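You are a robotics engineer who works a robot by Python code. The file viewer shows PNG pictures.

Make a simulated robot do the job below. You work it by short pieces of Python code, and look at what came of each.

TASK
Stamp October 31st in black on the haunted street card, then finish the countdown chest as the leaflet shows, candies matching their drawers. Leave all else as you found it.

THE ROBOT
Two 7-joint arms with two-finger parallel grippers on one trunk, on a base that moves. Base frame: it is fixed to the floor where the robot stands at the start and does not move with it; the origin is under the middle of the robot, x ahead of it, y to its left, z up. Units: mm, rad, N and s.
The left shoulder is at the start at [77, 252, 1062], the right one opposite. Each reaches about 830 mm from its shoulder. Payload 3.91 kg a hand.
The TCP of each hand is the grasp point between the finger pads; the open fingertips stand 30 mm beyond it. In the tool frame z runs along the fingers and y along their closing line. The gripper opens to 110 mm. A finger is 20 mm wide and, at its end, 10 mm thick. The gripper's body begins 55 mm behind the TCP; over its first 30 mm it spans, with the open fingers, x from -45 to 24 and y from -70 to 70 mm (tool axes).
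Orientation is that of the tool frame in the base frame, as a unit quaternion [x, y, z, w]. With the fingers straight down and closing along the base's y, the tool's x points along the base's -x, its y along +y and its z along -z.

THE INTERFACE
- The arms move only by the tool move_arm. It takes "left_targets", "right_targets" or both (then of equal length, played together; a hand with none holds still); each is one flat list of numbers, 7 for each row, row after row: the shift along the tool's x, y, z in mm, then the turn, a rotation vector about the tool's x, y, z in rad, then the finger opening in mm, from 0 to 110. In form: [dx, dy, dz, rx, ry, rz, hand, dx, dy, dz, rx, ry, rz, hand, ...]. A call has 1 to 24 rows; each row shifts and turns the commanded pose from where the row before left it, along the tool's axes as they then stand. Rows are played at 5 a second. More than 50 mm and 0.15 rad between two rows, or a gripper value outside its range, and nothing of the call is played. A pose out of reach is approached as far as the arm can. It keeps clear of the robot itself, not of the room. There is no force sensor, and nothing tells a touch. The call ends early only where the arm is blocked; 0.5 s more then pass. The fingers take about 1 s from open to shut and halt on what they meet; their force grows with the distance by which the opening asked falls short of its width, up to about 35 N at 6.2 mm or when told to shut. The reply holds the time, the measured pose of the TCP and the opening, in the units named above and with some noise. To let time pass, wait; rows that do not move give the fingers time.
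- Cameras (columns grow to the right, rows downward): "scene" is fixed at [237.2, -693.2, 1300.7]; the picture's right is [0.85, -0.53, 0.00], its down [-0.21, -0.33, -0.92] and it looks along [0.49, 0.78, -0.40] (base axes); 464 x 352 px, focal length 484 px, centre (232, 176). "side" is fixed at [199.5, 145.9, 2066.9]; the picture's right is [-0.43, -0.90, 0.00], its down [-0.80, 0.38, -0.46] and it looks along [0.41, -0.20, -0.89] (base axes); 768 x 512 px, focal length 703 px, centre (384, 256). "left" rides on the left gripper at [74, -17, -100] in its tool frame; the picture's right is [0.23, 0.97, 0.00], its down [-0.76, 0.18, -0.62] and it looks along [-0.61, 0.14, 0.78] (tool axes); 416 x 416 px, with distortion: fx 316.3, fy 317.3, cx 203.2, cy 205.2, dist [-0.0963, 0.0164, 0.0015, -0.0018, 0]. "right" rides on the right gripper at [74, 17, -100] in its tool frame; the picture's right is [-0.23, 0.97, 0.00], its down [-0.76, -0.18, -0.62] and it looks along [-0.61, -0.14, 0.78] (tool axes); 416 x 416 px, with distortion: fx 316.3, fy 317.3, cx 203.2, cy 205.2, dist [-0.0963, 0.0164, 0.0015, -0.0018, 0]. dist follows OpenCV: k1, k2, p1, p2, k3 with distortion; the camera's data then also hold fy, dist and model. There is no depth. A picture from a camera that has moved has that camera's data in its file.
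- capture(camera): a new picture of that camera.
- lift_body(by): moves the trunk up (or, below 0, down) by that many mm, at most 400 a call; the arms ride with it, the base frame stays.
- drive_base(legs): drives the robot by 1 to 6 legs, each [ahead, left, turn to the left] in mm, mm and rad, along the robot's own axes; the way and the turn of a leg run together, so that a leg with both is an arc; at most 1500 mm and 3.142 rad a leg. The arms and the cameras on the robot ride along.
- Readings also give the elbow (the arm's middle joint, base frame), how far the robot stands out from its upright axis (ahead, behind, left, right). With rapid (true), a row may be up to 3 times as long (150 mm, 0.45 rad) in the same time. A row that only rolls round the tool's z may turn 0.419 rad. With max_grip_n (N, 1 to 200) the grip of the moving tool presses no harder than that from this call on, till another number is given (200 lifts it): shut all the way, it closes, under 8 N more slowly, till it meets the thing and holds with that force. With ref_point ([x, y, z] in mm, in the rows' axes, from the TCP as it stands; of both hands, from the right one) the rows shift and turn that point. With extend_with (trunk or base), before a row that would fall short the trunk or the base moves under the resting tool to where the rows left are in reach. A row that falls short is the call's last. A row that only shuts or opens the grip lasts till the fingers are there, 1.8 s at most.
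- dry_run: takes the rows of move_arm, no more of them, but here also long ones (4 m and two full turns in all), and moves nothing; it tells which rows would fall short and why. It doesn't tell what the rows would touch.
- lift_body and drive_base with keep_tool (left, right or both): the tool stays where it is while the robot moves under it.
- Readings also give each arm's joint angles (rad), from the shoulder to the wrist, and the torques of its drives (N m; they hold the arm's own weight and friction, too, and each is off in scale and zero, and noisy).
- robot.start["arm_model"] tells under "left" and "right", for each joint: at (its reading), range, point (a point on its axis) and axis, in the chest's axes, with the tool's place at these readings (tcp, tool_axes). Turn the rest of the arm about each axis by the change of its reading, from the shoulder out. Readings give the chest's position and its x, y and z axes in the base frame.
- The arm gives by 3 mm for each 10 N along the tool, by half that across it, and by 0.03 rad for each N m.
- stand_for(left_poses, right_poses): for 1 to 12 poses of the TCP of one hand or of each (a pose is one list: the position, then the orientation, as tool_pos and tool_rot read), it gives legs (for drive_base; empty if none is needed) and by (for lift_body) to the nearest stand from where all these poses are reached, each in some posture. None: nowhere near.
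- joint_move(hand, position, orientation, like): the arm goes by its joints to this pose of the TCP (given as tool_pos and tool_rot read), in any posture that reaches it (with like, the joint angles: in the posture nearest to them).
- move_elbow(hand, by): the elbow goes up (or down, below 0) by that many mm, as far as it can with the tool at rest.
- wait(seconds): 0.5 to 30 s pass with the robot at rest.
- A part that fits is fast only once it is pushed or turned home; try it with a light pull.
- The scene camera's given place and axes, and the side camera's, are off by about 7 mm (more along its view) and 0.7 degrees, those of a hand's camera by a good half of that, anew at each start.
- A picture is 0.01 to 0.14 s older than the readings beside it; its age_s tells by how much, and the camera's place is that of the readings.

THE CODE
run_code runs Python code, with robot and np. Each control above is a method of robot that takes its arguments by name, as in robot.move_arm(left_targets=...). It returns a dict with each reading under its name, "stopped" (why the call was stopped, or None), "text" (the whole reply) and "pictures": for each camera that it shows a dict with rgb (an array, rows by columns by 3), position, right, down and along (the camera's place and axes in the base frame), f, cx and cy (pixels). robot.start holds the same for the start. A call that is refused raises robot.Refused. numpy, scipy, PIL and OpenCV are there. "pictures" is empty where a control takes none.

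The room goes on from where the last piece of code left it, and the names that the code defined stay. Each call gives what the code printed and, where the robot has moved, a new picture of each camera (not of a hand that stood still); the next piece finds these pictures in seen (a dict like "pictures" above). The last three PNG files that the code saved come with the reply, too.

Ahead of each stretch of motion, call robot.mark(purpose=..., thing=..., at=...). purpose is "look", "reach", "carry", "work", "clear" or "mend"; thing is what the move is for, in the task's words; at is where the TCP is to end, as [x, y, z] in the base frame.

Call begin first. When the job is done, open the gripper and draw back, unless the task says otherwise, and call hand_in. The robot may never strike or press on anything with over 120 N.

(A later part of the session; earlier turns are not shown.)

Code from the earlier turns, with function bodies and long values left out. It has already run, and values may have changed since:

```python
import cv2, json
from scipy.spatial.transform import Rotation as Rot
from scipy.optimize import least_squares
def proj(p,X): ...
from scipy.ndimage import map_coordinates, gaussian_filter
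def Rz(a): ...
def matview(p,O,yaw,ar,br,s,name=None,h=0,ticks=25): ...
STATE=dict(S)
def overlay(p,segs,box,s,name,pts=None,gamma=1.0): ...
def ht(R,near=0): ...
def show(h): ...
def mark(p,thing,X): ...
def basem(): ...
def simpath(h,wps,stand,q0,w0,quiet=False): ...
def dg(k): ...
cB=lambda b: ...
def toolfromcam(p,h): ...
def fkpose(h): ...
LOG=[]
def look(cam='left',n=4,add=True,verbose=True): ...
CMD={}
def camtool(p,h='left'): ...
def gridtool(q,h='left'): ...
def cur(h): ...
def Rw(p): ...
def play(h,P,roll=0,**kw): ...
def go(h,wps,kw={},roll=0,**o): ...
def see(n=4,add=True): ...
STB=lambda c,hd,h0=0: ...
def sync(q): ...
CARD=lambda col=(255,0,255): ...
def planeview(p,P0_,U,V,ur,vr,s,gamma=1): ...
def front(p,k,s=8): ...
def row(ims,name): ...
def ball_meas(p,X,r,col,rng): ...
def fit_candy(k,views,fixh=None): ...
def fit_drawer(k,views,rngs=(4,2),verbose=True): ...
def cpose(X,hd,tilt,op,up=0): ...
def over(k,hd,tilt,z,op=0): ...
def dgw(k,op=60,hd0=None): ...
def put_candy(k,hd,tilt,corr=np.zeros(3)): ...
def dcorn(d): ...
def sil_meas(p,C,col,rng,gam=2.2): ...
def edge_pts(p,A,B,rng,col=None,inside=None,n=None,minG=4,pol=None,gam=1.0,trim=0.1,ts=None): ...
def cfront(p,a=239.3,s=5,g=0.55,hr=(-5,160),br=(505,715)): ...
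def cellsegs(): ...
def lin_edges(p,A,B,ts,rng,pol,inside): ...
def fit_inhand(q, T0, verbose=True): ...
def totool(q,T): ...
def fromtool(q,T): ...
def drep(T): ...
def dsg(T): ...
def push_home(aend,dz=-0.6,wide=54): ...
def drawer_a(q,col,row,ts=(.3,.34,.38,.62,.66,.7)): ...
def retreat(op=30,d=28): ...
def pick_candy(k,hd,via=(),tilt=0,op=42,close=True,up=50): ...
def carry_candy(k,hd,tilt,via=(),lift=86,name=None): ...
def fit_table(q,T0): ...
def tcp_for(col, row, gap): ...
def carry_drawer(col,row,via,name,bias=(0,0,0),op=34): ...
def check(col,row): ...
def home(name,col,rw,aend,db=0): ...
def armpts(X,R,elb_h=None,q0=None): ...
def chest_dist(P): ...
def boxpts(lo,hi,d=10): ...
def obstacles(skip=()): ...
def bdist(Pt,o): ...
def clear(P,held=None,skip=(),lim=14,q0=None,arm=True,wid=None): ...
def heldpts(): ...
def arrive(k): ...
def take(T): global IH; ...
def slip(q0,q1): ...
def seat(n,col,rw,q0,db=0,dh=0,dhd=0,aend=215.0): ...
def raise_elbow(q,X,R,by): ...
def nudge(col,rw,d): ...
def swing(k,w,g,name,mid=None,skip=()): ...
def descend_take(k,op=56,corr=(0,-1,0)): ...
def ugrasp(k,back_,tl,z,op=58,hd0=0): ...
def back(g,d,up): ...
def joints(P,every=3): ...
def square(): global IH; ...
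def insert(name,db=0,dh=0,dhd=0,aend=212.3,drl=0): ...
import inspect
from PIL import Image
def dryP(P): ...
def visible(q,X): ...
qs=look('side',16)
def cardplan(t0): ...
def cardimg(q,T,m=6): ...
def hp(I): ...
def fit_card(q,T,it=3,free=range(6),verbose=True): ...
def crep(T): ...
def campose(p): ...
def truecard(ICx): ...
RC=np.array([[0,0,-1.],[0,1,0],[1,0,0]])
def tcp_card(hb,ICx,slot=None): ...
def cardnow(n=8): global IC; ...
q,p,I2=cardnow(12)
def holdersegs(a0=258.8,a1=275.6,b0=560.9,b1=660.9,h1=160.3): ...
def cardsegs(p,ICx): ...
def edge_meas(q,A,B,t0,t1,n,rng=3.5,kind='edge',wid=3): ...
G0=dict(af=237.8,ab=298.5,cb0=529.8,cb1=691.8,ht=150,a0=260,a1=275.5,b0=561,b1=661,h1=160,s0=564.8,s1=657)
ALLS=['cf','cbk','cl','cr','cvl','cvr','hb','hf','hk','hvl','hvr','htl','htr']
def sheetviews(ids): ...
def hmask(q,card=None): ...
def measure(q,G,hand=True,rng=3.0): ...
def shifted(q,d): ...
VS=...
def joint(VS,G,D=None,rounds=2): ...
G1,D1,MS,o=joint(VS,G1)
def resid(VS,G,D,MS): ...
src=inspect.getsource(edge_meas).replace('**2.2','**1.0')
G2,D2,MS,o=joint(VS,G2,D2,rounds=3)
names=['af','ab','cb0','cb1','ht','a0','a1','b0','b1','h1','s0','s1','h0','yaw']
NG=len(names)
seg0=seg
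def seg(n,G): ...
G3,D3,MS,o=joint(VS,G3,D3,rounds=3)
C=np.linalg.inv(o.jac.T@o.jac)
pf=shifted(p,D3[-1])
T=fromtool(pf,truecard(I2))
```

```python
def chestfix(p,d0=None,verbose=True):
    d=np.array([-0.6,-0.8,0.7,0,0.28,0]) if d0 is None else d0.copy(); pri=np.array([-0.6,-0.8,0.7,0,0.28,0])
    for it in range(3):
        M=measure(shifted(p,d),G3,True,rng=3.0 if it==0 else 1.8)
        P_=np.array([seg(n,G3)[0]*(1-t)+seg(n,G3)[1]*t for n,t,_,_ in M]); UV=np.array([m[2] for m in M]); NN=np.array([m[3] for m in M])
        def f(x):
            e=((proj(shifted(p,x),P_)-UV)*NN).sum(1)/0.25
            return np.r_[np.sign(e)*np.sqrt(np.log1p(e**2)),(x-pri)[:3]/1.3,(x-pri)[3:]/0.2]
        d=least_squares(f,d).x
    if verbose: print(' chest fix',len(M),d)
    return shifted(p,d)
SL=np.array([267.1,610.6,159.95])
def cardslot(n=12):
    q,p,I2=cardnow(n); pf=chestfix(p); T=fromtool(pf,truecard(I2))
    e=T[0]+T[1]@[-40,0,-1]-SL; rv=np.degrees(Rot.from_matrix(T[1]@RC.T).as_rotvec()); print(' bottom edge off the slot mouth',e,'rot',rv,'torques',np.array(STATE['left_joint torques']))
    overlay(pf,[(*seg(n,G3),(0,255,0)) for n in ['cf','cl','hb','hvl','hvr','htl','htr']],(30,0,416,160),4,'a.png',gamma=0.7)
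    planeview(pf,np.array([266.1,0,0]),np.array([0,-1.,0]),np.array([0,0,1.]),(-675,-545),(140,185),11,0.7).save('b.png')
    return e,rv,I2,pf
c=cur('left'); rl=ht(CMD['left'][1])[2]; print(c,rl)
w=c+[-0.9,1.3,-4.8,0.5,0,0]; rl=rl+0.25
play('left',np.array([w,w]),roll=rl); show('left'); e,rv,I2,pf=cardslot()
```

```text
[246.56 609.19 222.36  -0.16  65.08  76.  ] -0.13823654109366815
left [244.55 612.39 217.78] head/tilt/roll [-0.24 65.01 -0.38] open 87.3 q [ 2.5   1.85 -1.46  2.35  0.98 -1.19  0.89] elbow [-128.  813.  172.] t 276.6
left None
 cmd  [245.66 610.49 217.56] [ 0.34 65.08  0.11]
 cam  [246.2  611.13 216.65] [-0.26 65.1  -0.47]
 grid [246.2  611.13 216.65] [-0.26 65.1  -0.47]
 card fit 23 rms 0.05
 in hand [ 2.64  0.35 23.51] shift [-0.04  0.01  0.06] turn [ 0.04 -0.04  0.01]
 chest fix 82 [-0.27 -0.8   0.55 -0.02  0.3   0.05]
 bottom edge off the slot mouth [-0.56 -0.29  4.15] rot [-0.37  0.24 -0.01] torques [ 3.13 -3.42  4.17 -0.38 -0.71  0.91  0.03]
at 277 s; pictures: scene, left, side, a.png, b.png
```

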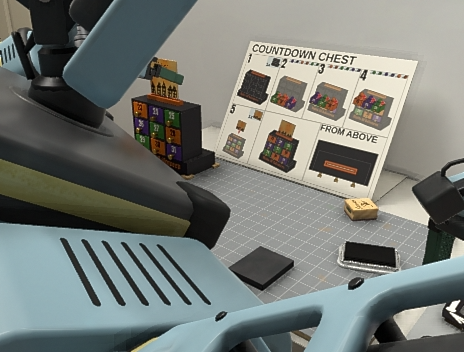

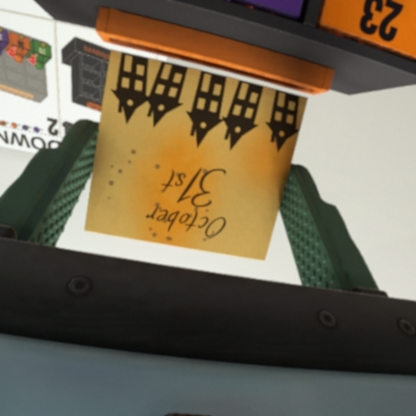

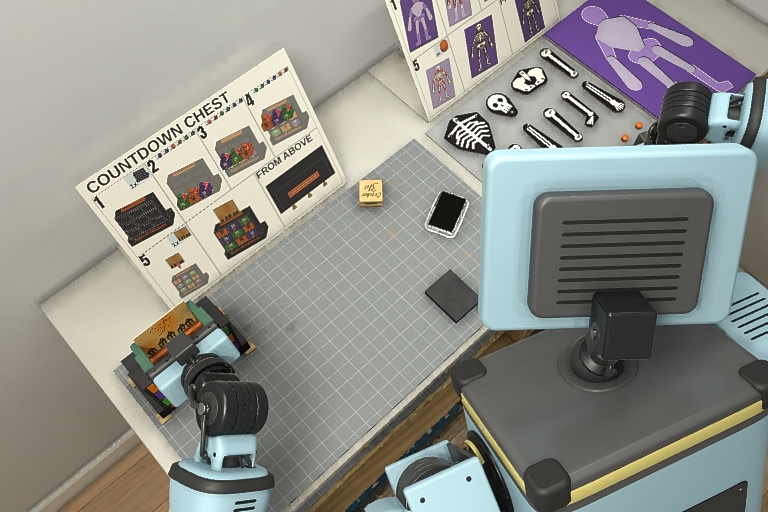

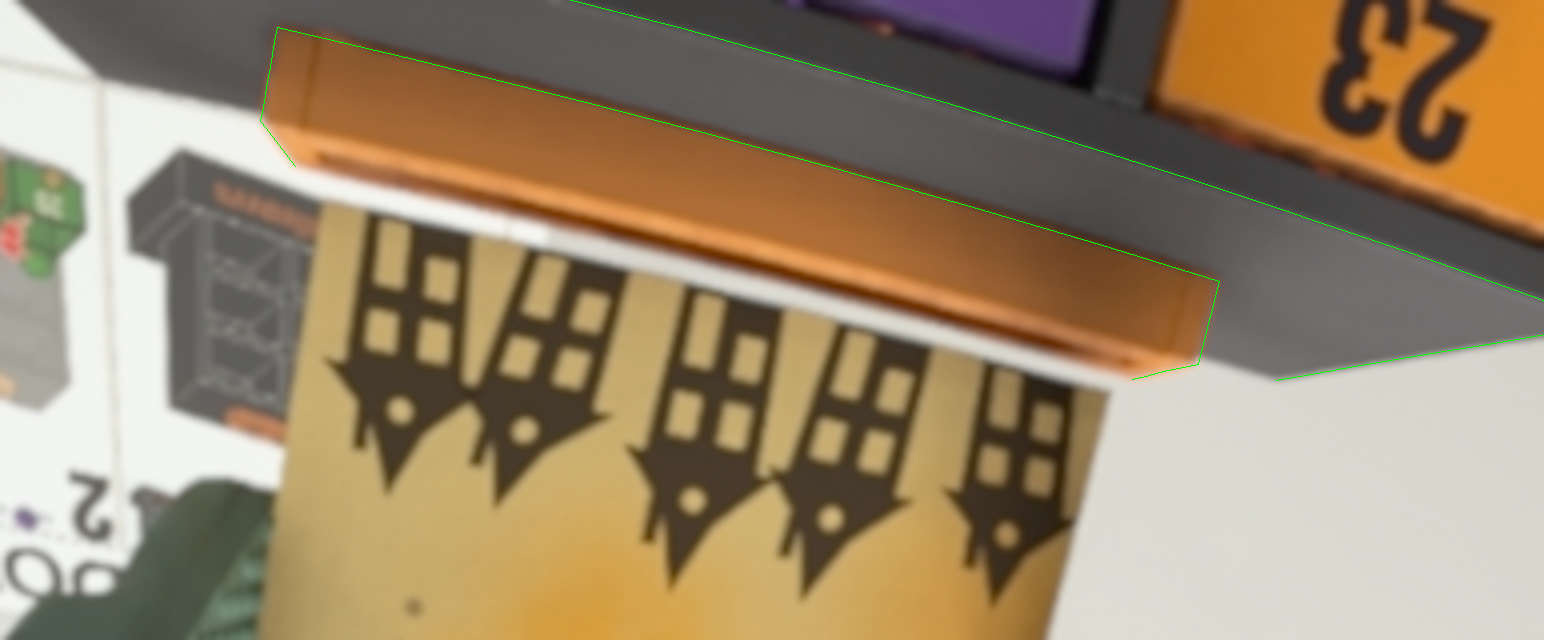

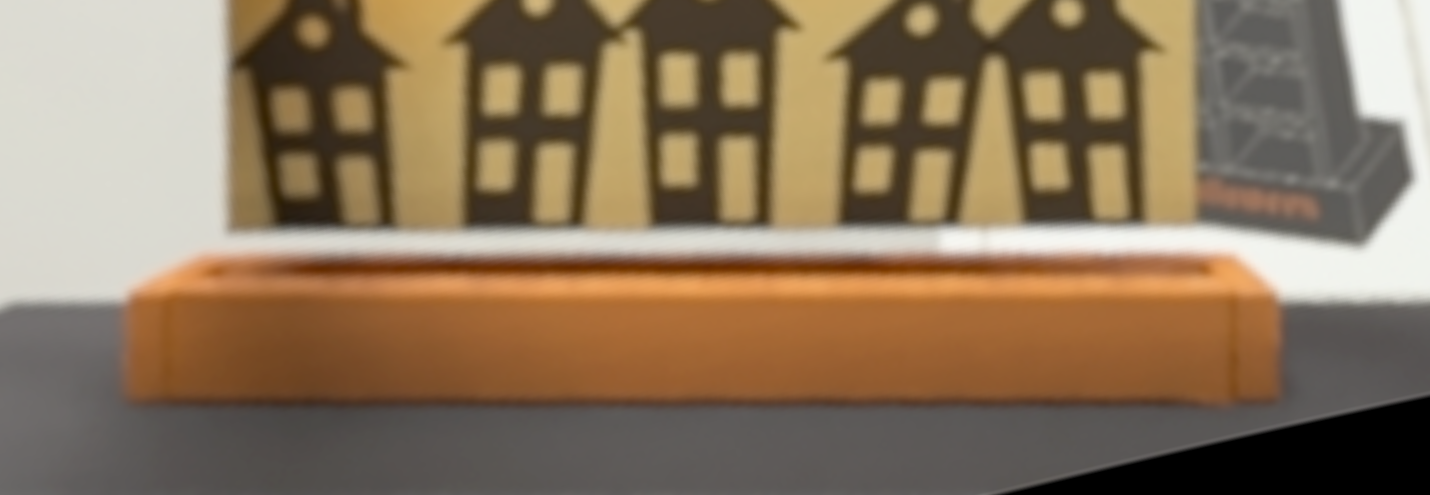

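```python
c=cur('left'); w=c+[0.4,0.2,0,0,0,0]
mark('work','slide the card down into the slot',w+[0,0,-14,0,0,0])
play('left',np.array([w+[0,0,-d,0,0,0] for d in (2,4,6,8.5,11,12.5)]),roll=rl+0.1); show('left'); e,rv,I2,pf=cardslot()
```

```text
left [246.12 612.74 205.28] head/tilt/roll [ 0.15 65.06  0.2 ] open 87.3 q [ 2.47  1.86 -1.49  2.37  0.94 -1.17  0.9 ] elbow [-131.  813.  173.] t 278.5
left None
 cmd  [246.06 610.69 205.06] [ 0.34 65.08  0.21]
 cam  [246.63 610.47 205.25] [ 0.03 64.91  0.22]
 grid [246.63 610.47 205.25] [ 0.03 64.91  0.22]
 card fit 18 rms 0.14
 in hand [ 2.49  0.34 23.66] shift [-0.19 -0.    0.21] turn [0.31 0.09 0.04]
 chest fix 46 [ 0.9  -1.04 -1.07 -0.16 -0.09 -0.13]
 bottom edge off the slot mouth [ 1.2  -0.98 -7.92] rot [0.17 0.17 0.37] torques [ 3.94 -3.17  4.83 -1.11 -0.74  0.88  0.08]
at 278 s; pictures: scene, left, side, a.png, b.png
```

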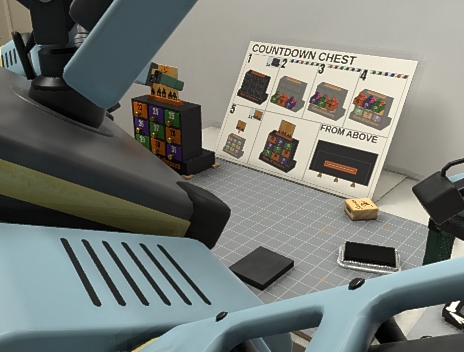

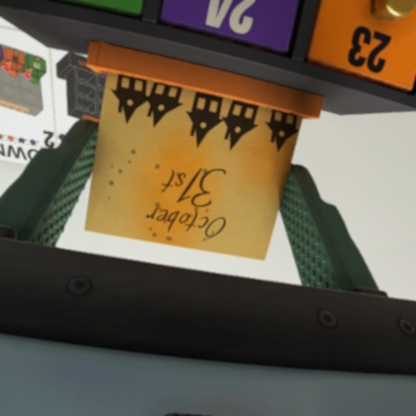

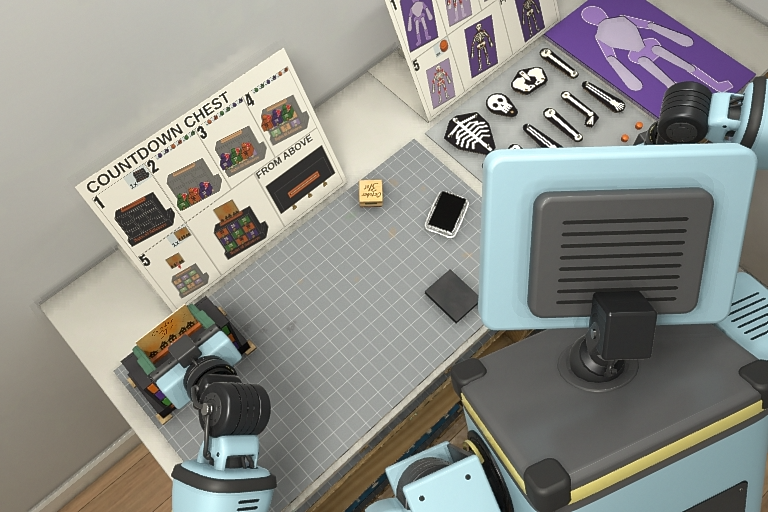

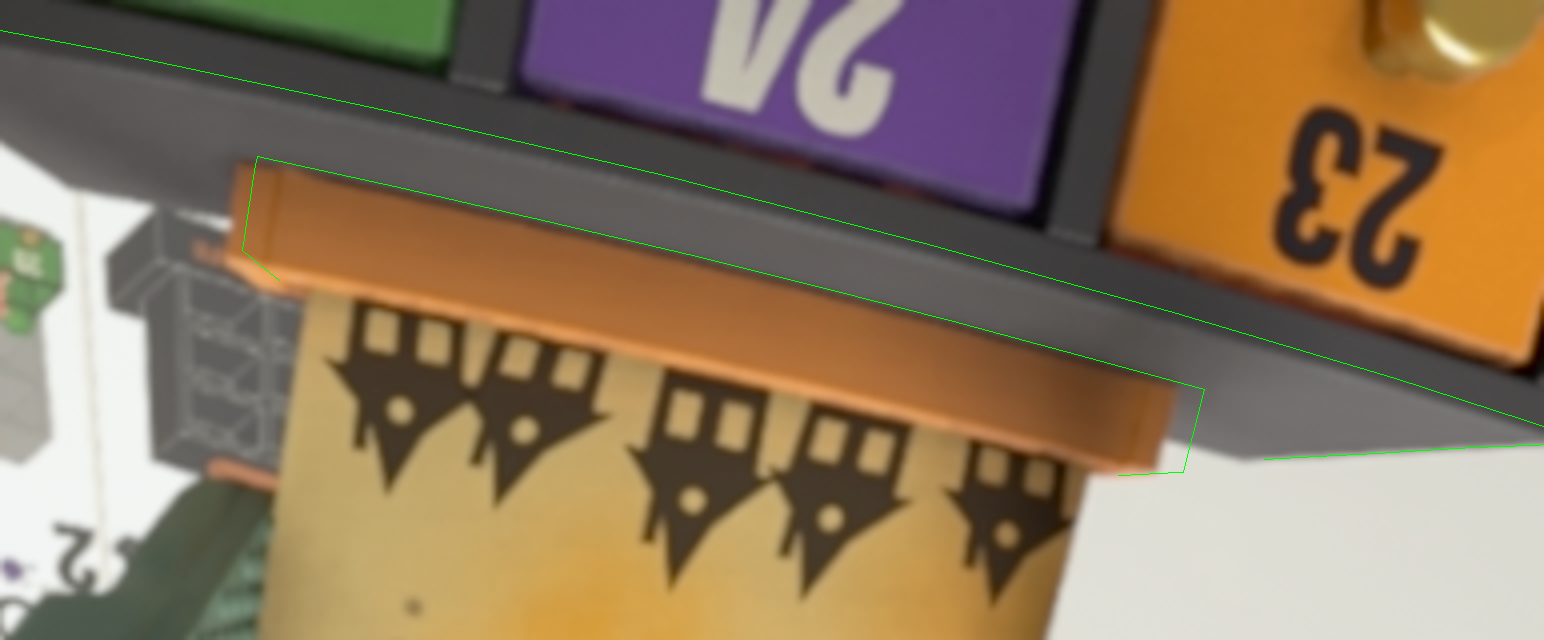

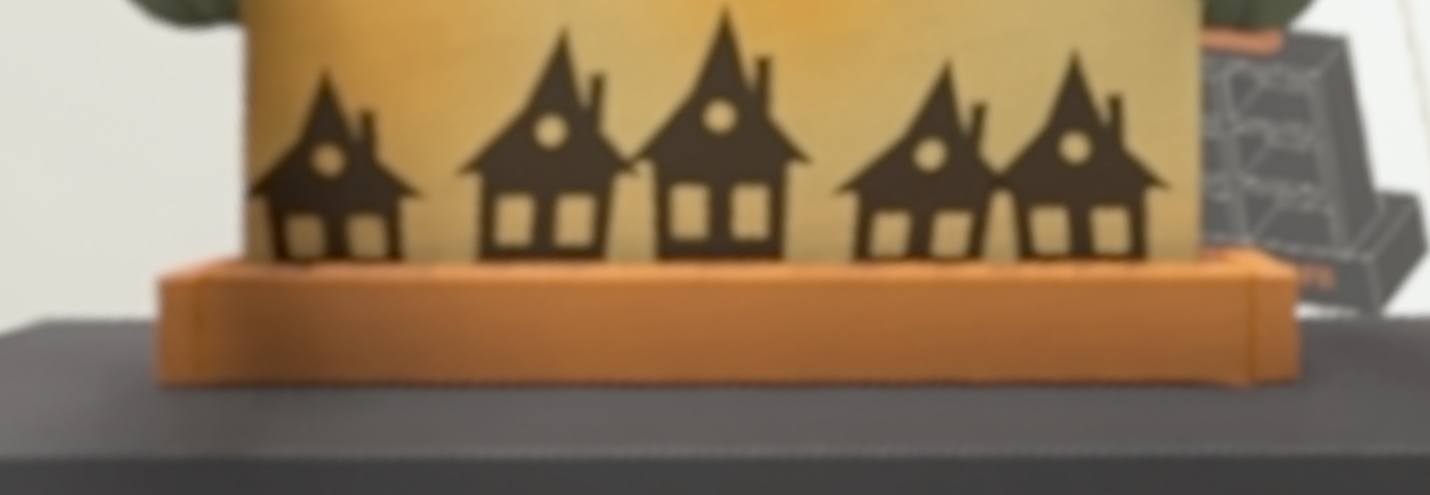

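```python
PTS=[(x,y) for x in (-21,-15) for y in (35,17,1,-18,-33)]+[(7,8),(7,-8),(15,8),(14,-6),(27,14),(27,2),(27,-11),(12,-32),(34,-8),(4,-27),(36,4)]
def chestfix(p,verbose=True):
    pri=np.array([-0.5,-0.3,0.5,0,0.25,0]); best=None
    for db in (-2,0,2):
        d=pri+[0,db,0,0,0,0]
        for it in range(3):
            M=measure(shifted(p,d),G3,True,rng=3.0 if it==0 else 1.8); M=[m for m in M if m[0] not in('hk','htl','htr')]
            P_=np.array([seg(n,G3)[0]*(1-t)+seg(n,G3)[1]*t for n,t,_,_ in M]); UV=np.array([m[2] for m in M]); NN=np.array([m[3] for m in M])
            def f(x):
                e=((proj(shifted(p,x),P_)-UV)*NN).sum(1)/0.25
                return np.r_[np.sign(e)*np.sqrt(np.log1p(e**2)),(x-pri)[:3]/1.5,(x-pri)[3:]/0.2]
            d=least_squares(f,d).x
        sc_=(np.abs(f(d)[:len(M)])<1).sum()
        if best is None or sc_>best[0]: best=(sc_,d)
    if verbose: print(' chest fix',best)
    return shifted(p,best[1])
e,rv,I2,pf=cardslot()
```

```text
left None
 cmd  [246.06 610.69 205.06] [ 0.34 65.08  0.21]
 cam  [246.63 610.47 205.25] [ 0.03 64.91  0.22]
 grid [246.63 610.47 205.25] [ 0.03 64.91  0.22]
 card fit 19 rms 0.05
 in hand [ 2.65  0.34 23.48] shift [-0.02 -0.    0.03] turn [-0.1   0.05 -0.02]
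 chest fix (np.int64(60), array([-1.74, -2.59, -0.82,  0.06,  0.17, -0.05]))
 bottom edge off the slot mouth [-1.79 -2.21 -8.33] rot [0.43 0.39 0.04] torques [ 3.94 -3.17  4.83 -1.11 -0.74  0.88  0.08]
at 278 s; pictures: a.png, b.png
```

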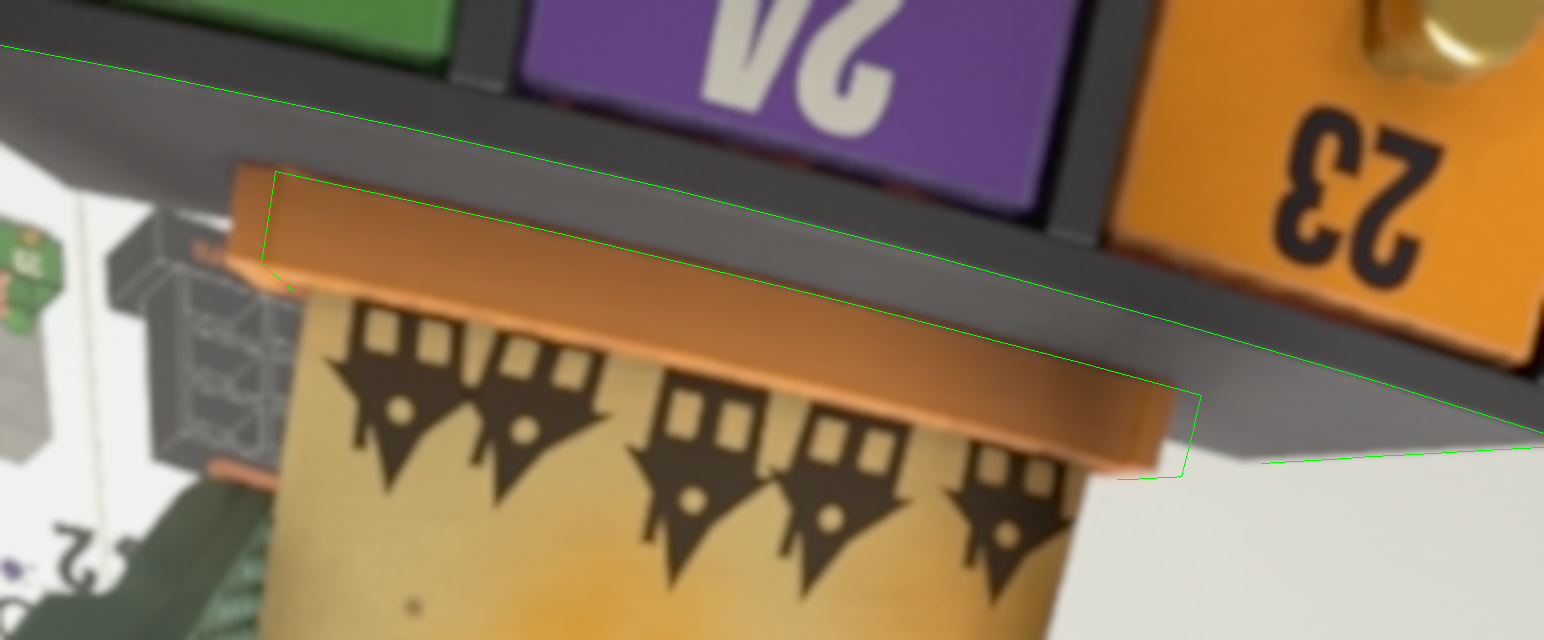

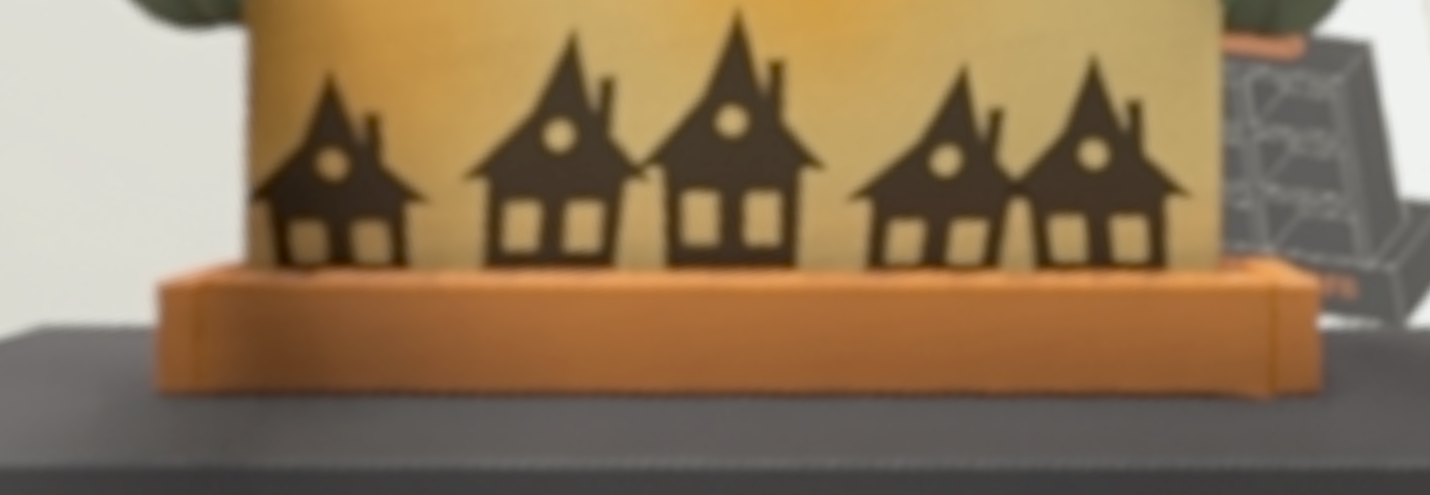

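```python
src=inspect.getsource(chestfix).replace("for db in (-2,0,2):\n        d=pri+[0,db,0,0,0,0]","for da,db,dh in [(x,y,z) for x in (-1,1) for y in (-1,1.5,3.5) for z in (-1,1)]:\n        d=pri+[da,db,dh,0,0,0]")
exec(src); e,rv,I2,pf=cardslot()
qs2=look('side',12)
A=matview(qs,np.zeros(3),0,(215,345),(505,720),5,None,h=150,ticks=10); B=matview(qs2,np.zeros(3),0,(215,345),(505,720),5,None,h=150,ticks=10)
I=Image.new('RGB',(1075,1300)); I.paste(A,(0,0)); I.paste(B,(0,650)); I.save('c.png')
```

```text
left None
 cmd  [246.06 610.69 205.06] [ 0.34 65.08  0.21]
 cam  [246.63 610.47 205.25] [ 0.03 64.91  0.22]
 grid [246.63 610.47 205.25] [ 0.03 64.91  0.22]
 card fit 19 rms 0.05
 in hand [ 2.66  0.35 23.48] shift [-0.02 -0.    0.03] turn [-0.1   0.06 -0.02]
 chest fix (np.int64(61), array([-2.86,  3.19, -0.09, -0.01,  0.37, -0.13]))
 bottom edge off the slot mouth [-3.    3.34 -8.13] rot [ 0.37  0.61 -0.05] torques [ 3.94 -3.17  4.83 -1.11 -0.74  0.88  0.08]
side (526, np.float64(0.034), array([0.02, 0.03, 0.01]), array([ 0.4 , -0.36,  0.55]))
at 278 s; pictures: a.png, b.png, c.png
```

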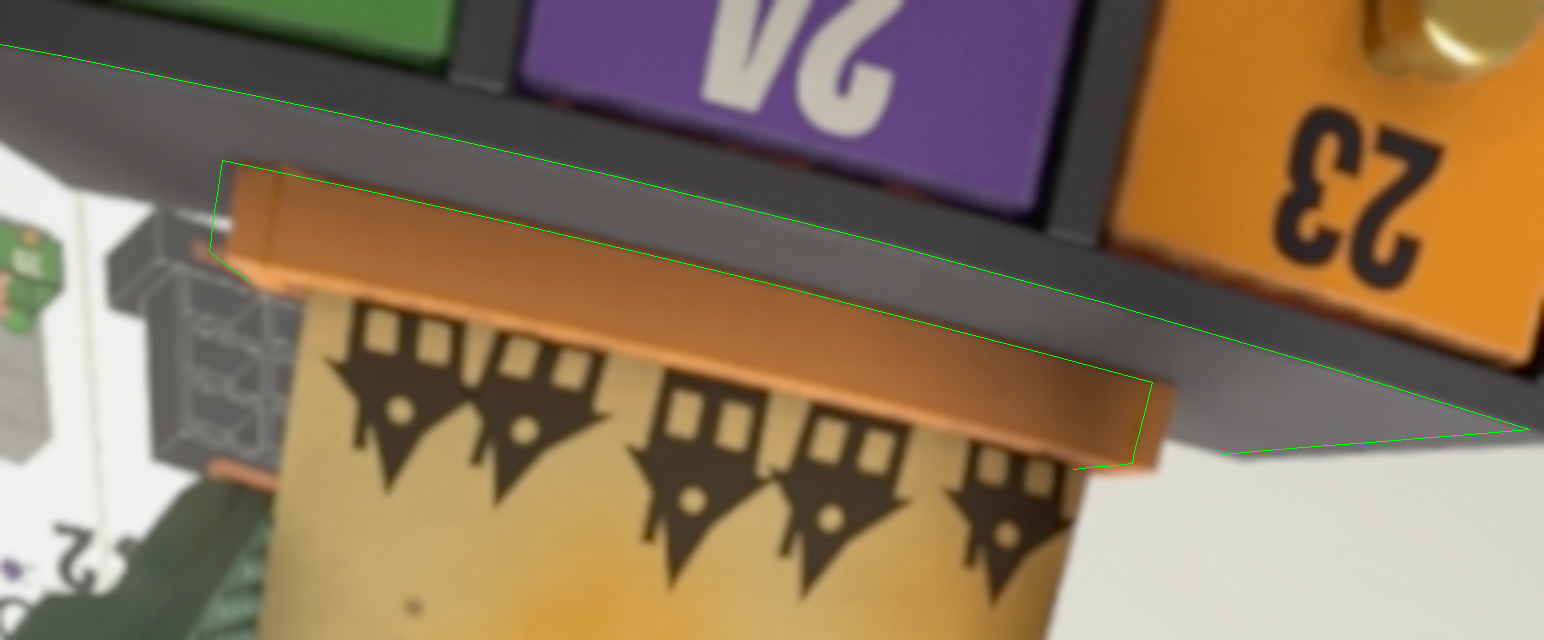

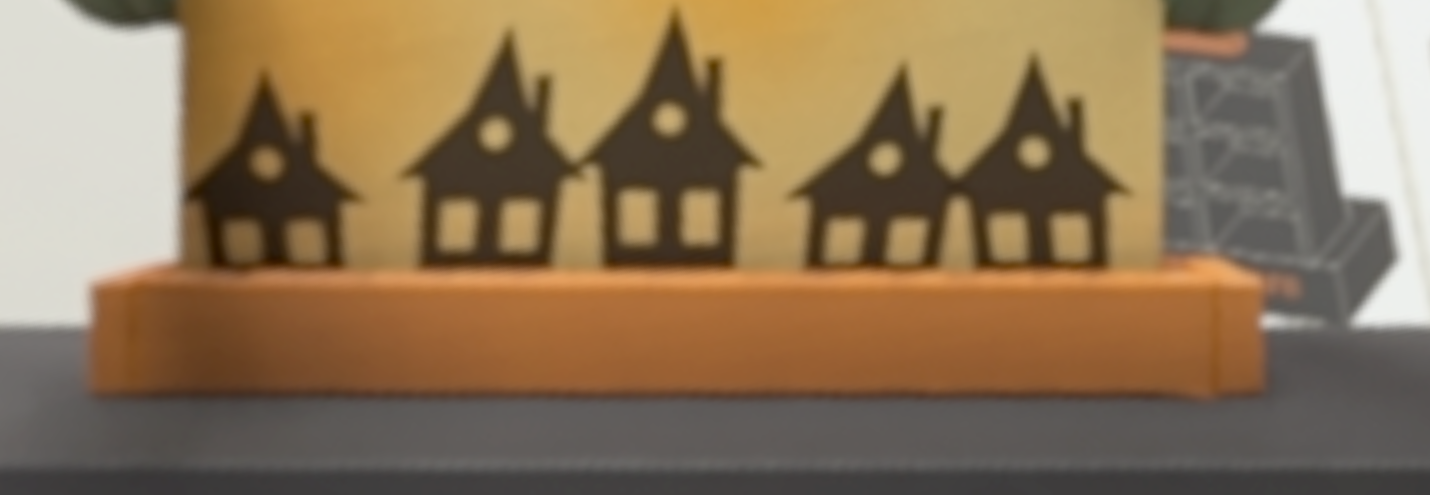

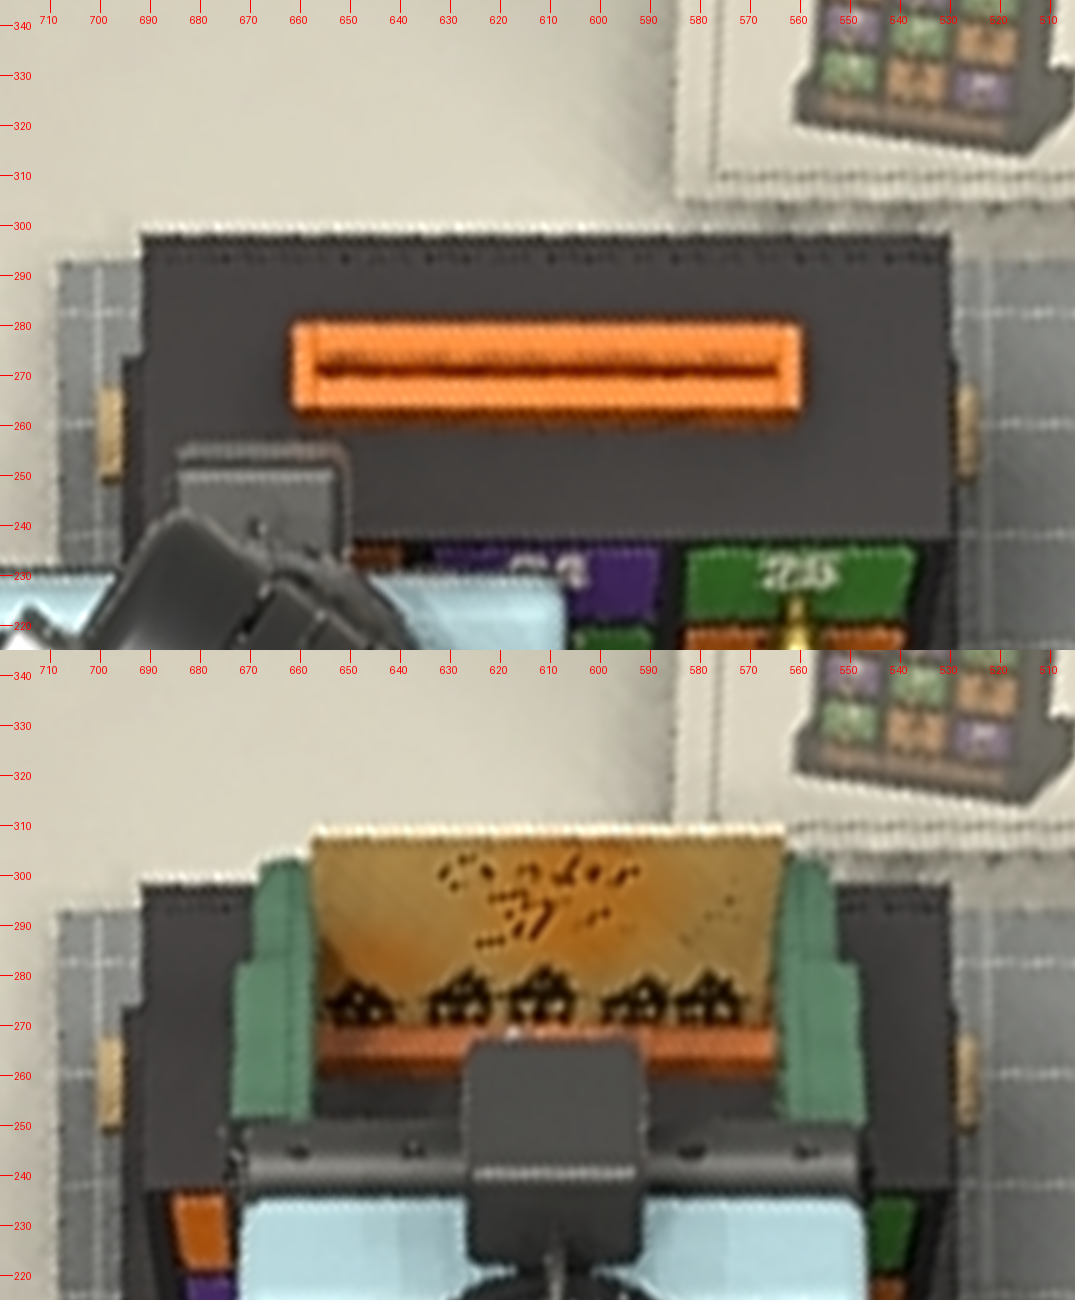

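```python
pA=campose(LOG[-1]['p']); tqA=np.array(STATE['left_joint torques'])
def rise_px(p0,p1,box=(150,25,300,80)):
    g=lambda q:cv2.resize(cv2.cvtColor(q['rgb'],cv2.COLOR_RGB2GRAY).astype(np.float32),None,fx=4,fy=4,interpolation=cv2.INTER_CUBIC)
    x0,y0,x1,y1=[4*v for v in box]; t=g(p0)[y0:y1,x0:x1]; r=cv2.matchTemplate(g(p1)[max(y0-60,0):y1+60,x0-60:x1+60],t,cv2.TM_CCOEFF_NORMED); v,u=np.unravel_index(r.argmax(),r.shape)
    return (u-60)/4,(v-min(60,y0))/4,round(float(r.max()),2)
c=cur('left'); rl=ht(CMD['left'][1])[2]; mark('work','press the card home in the slot',c+[0,0,-3.5,0,0,0])
play('left',np.array([c+[0,0,-d,0,0,0] for d in (1.2,2.4,3.5,3.5)]),roll=rl); show('left')
q,pB,I3=cardnow(10); print('chest moved in picture by px',rise_px(pA,pB,(290,60,345,112)),rise_px(pA,pB,(75,30,125,68)),'dtorque',np.array(STATE['left_joint torques'])-tqA)
I=Image.new('RGB',(1544,1100))
for k,pp in enumerate((pA,pB)): I.paste(overlay(pp,[],(30,20,416,157),4,None,gamma=0.7),(0,550*k))
I.save('a.png')
```

```text
left [247.26 612.69 202.98] head/tilt/roll [-0.08 65.39  0.01] open 87.3 q [ 2.47  1.87 -1.49  2.37  0.92 -1.15  0.92] elbow [-130.  815.  171.] t 279.3
left None
 cmd  [246.06 610.69 201.56] [ 0.34 65.08  0.21]
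 cam  [247.43 611.74 203.03] [ 0.12 65.36 -0.1 ]
 grid [247.43 611.74 203.03] [ 0.12 65.36 -0.1 ]
 card fit 19 rms 0.05
 in hand [ 2.66  0.37 23.47] shift [-0.02  0.02  0.02] turn [-0.12  0.03 -0.02]
chest moved in picture by px (np.float64(-0.75), np.float64(3.0), 0.97) (np.float64(1.75), np.float64(2.5), 0.83) dtorque [-2.    0.57 -2.11  1.46  0.72 -0.38 -0.04]
at 279 s; pictures: scene, side, a.png
```

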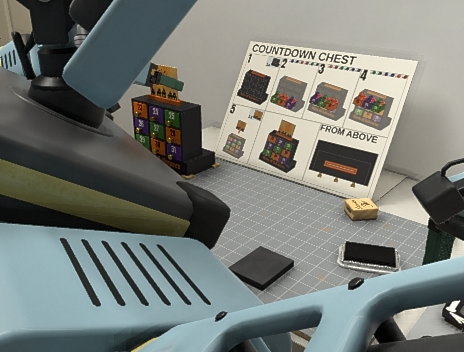

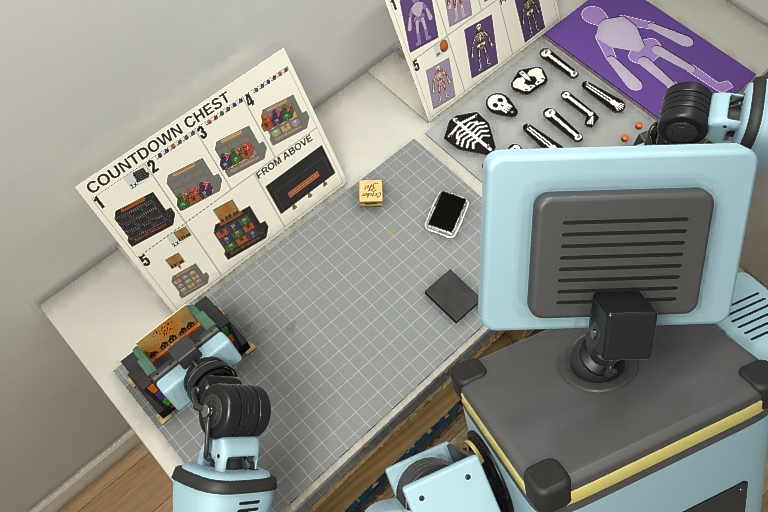

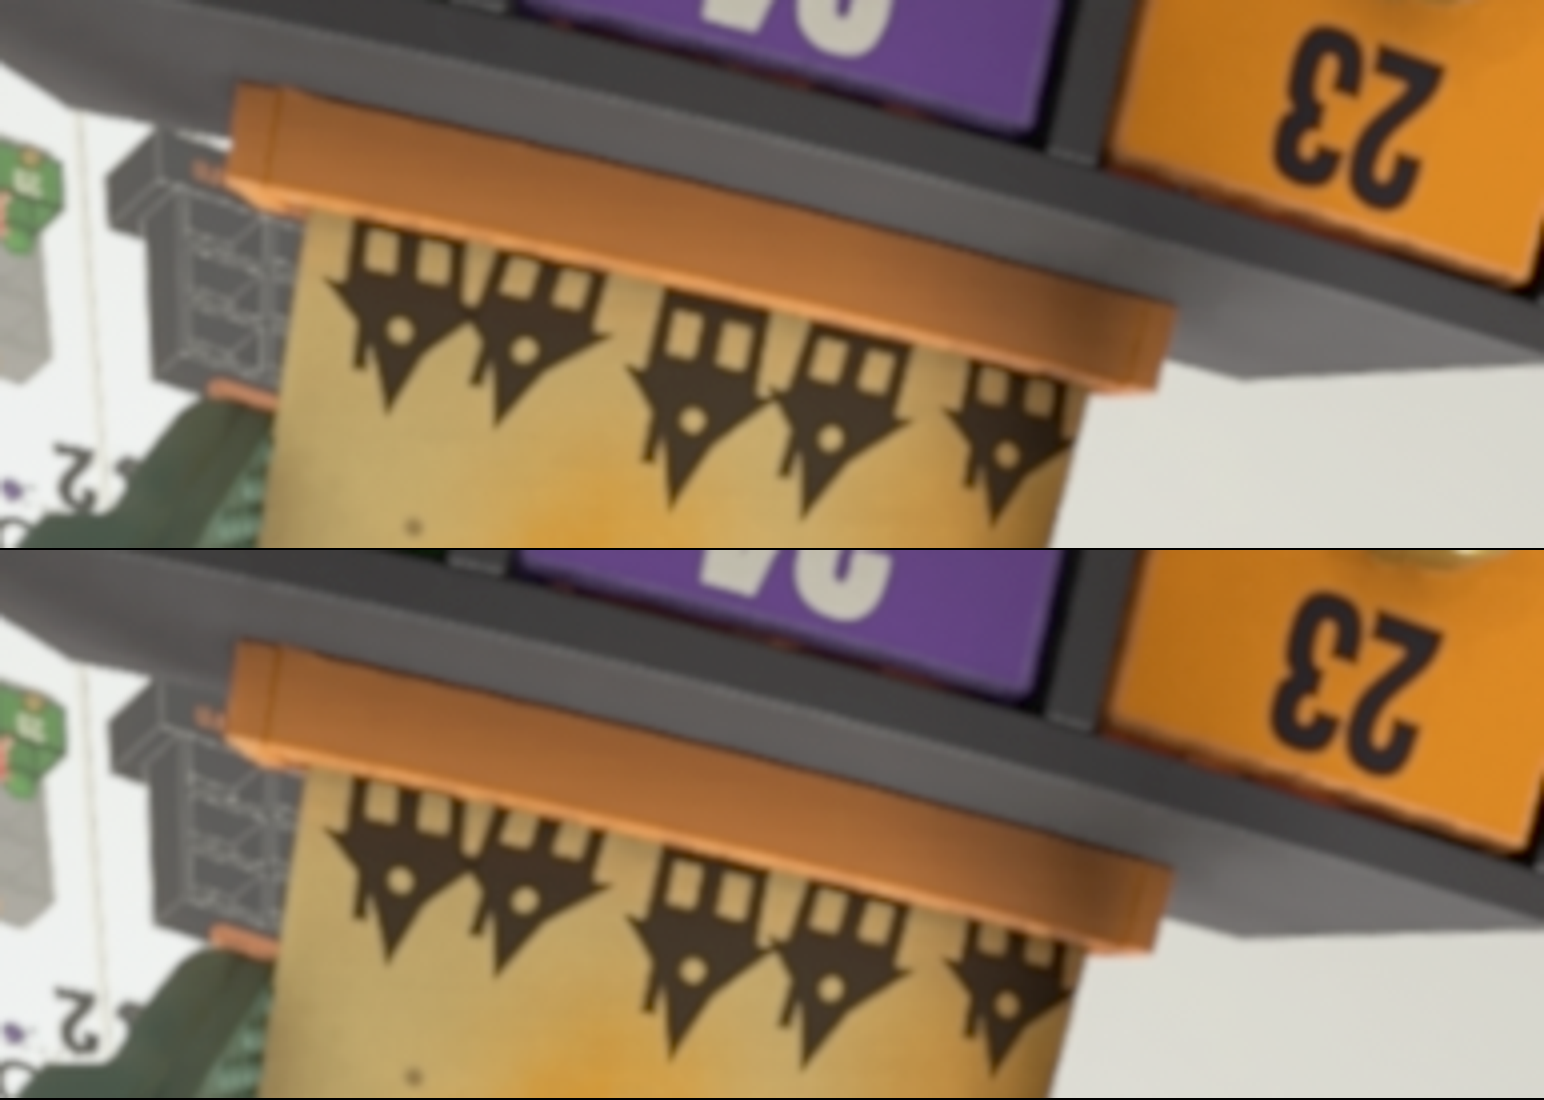

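```python
c=cur('left')
play('left',np.array([c+[-0.3,0,-d,0,0,0] for d in (1.3,2.6,2.6)]),roll=rl); show('left')
q,pC,I4=cardnow(10); print('holder moved in picture by px',rise_px(pB,pC,(290,85,335,122)),rise_px(pB,pC,(78,35,125,70)),'dtorque',np.array(STATE['left_joint torques'])-tqA)
I=Image.new('RGB',(1544,1100))
for k,pp in enumerate((pB,pC)): I.paste(overlay(pp,[],(30,20,416,157),4,None,gamma=0.7),(0,550*k))
I.save('a.png')
```

```text
left [246.66 612.78 201.58] head/tilt/roll [ 0.3  65.98  0.09] open 87.3 q [ 2.46  1.88 -1.5   2.38  0.91 -1.14  0.92] elbow [-136.  816.  171.] t 280.0
left None
 cmd  [245.76 610.69 198.96] [ 0.34 65.08  0.21]
 cam  [246.14 612.11 203.32] [ 0.12 65.96 -0.  ]
 grid [246.14 612.11 203.32] [ 0.12 65.96 -0.  ]
 card fit 19 rms 0.05
 in hand [ 2.63  0.36 23.48] shift [-0.05  0.02  0.03] turn [-0.13 -0.06 -0.01]
holder moved in picture by px (np.float64(0.0), np.float64(0.25), 1.0) (np.float64(0.25), np.float64(0.25), 0.98) dtorque [-4.48  1.14 -4.18  0.71  1.29 -1.22 -0.03]
at 280 s; pictures: scene, side, a.png
```

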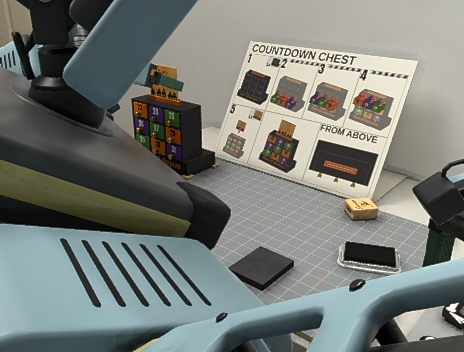

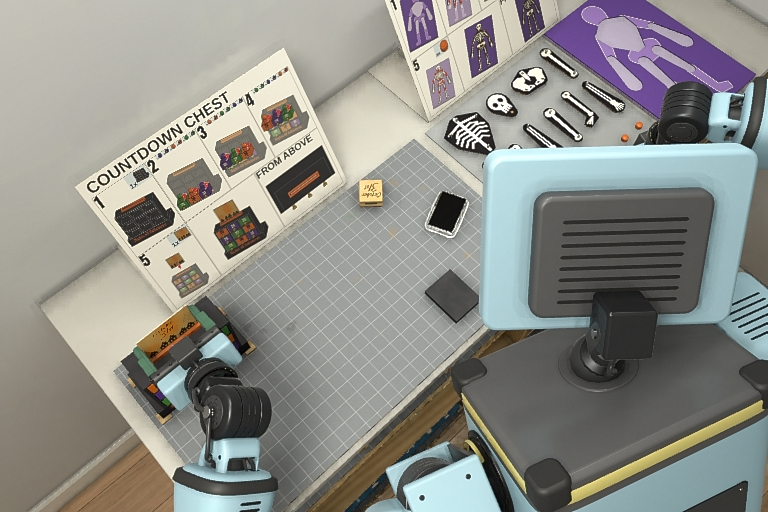

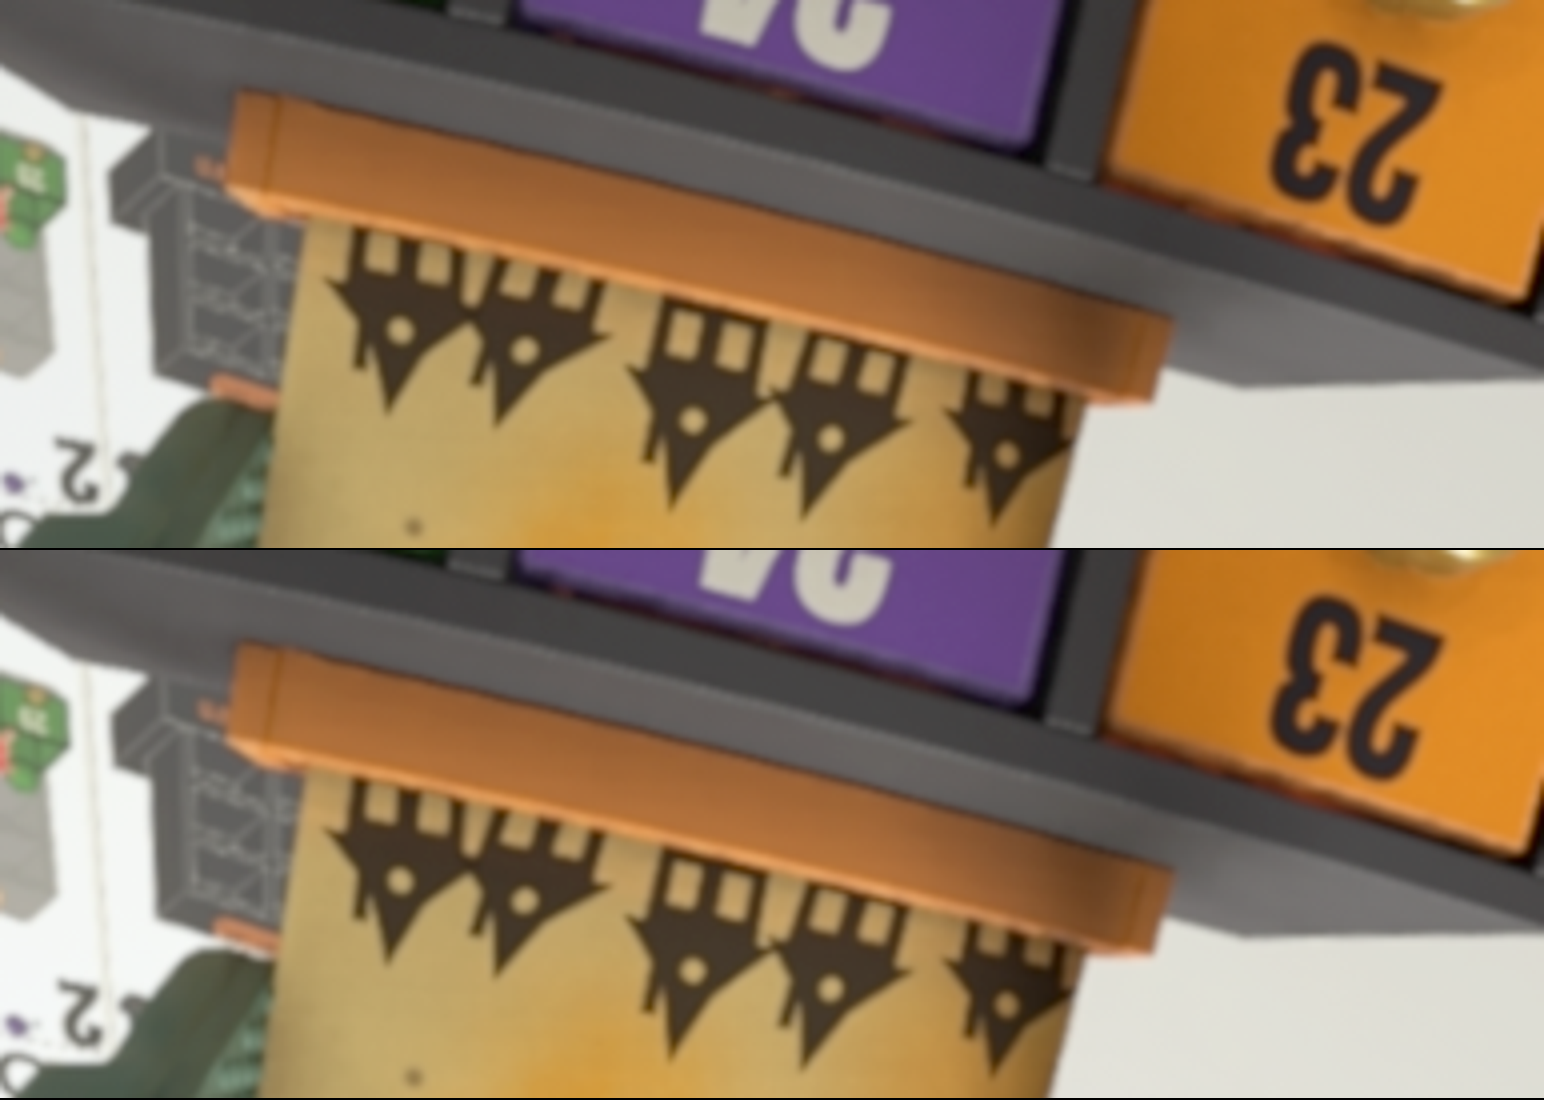

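```python
c=cur('left'); mark('work','try the card with a light pull',np.r_[c[:2],206.0])
play('left',np.array([np.r_[246.06,c[1],h,c[3:]] for h in (202,204.5,206.2,206.2)]),roll=rl); show('left')
q,pD,I5=cardnow(10); print('holder moved in picture by px',rise_px(pB,pD,(290,85,335,122)),rise_px(pB,pD,(78,35,125,70)),'dtorque',np.array(STATE['left_joint torques'])-tqA)
I=Image.new('RGB',(1544,1100))
for k,pp in enumerate((pB,pD)): I.paste(overlay(pp,[],(30,20,416,157),4,None,gamma=0.7),(0,550*k))
I.save('a.png')
```

```text
left [246.46 613.47 206.28] head/tilt/roll [-0.02 64.74  0.21] open 87.3 q [ 2.46  1.86 -1.48  2.37  0.95 -1.16  0.9 ] elbow [-128.  816.  173.] t 280.9
left None
 cmd  [246.06 610.69 206.2 ] [ 0.34 65.08  0.21]
 cam  [246.58 611.75 205.53] [-0.01 64.78  0.04]
 grid [246.58 611.75 205.53] [-0.01 64.78  0.04]
 card fit 19 rms 0.05
 in hand [ 2.54  0.35 23.5 ] shift [-0.14  0.    0.05] turn [-0.17 -0.42  0.03]
holder moved in picture by px (np.float64(-0.5), np.float64(-4.5), 0.98) (np.float64(7.75), np.float64(-3.0), 0.77) dtorque [ 0.69 -0.4   0.15 -0.37 -0.42 -0.13 -0.03]
at 281 s; pictures: scene, side, a.png
```

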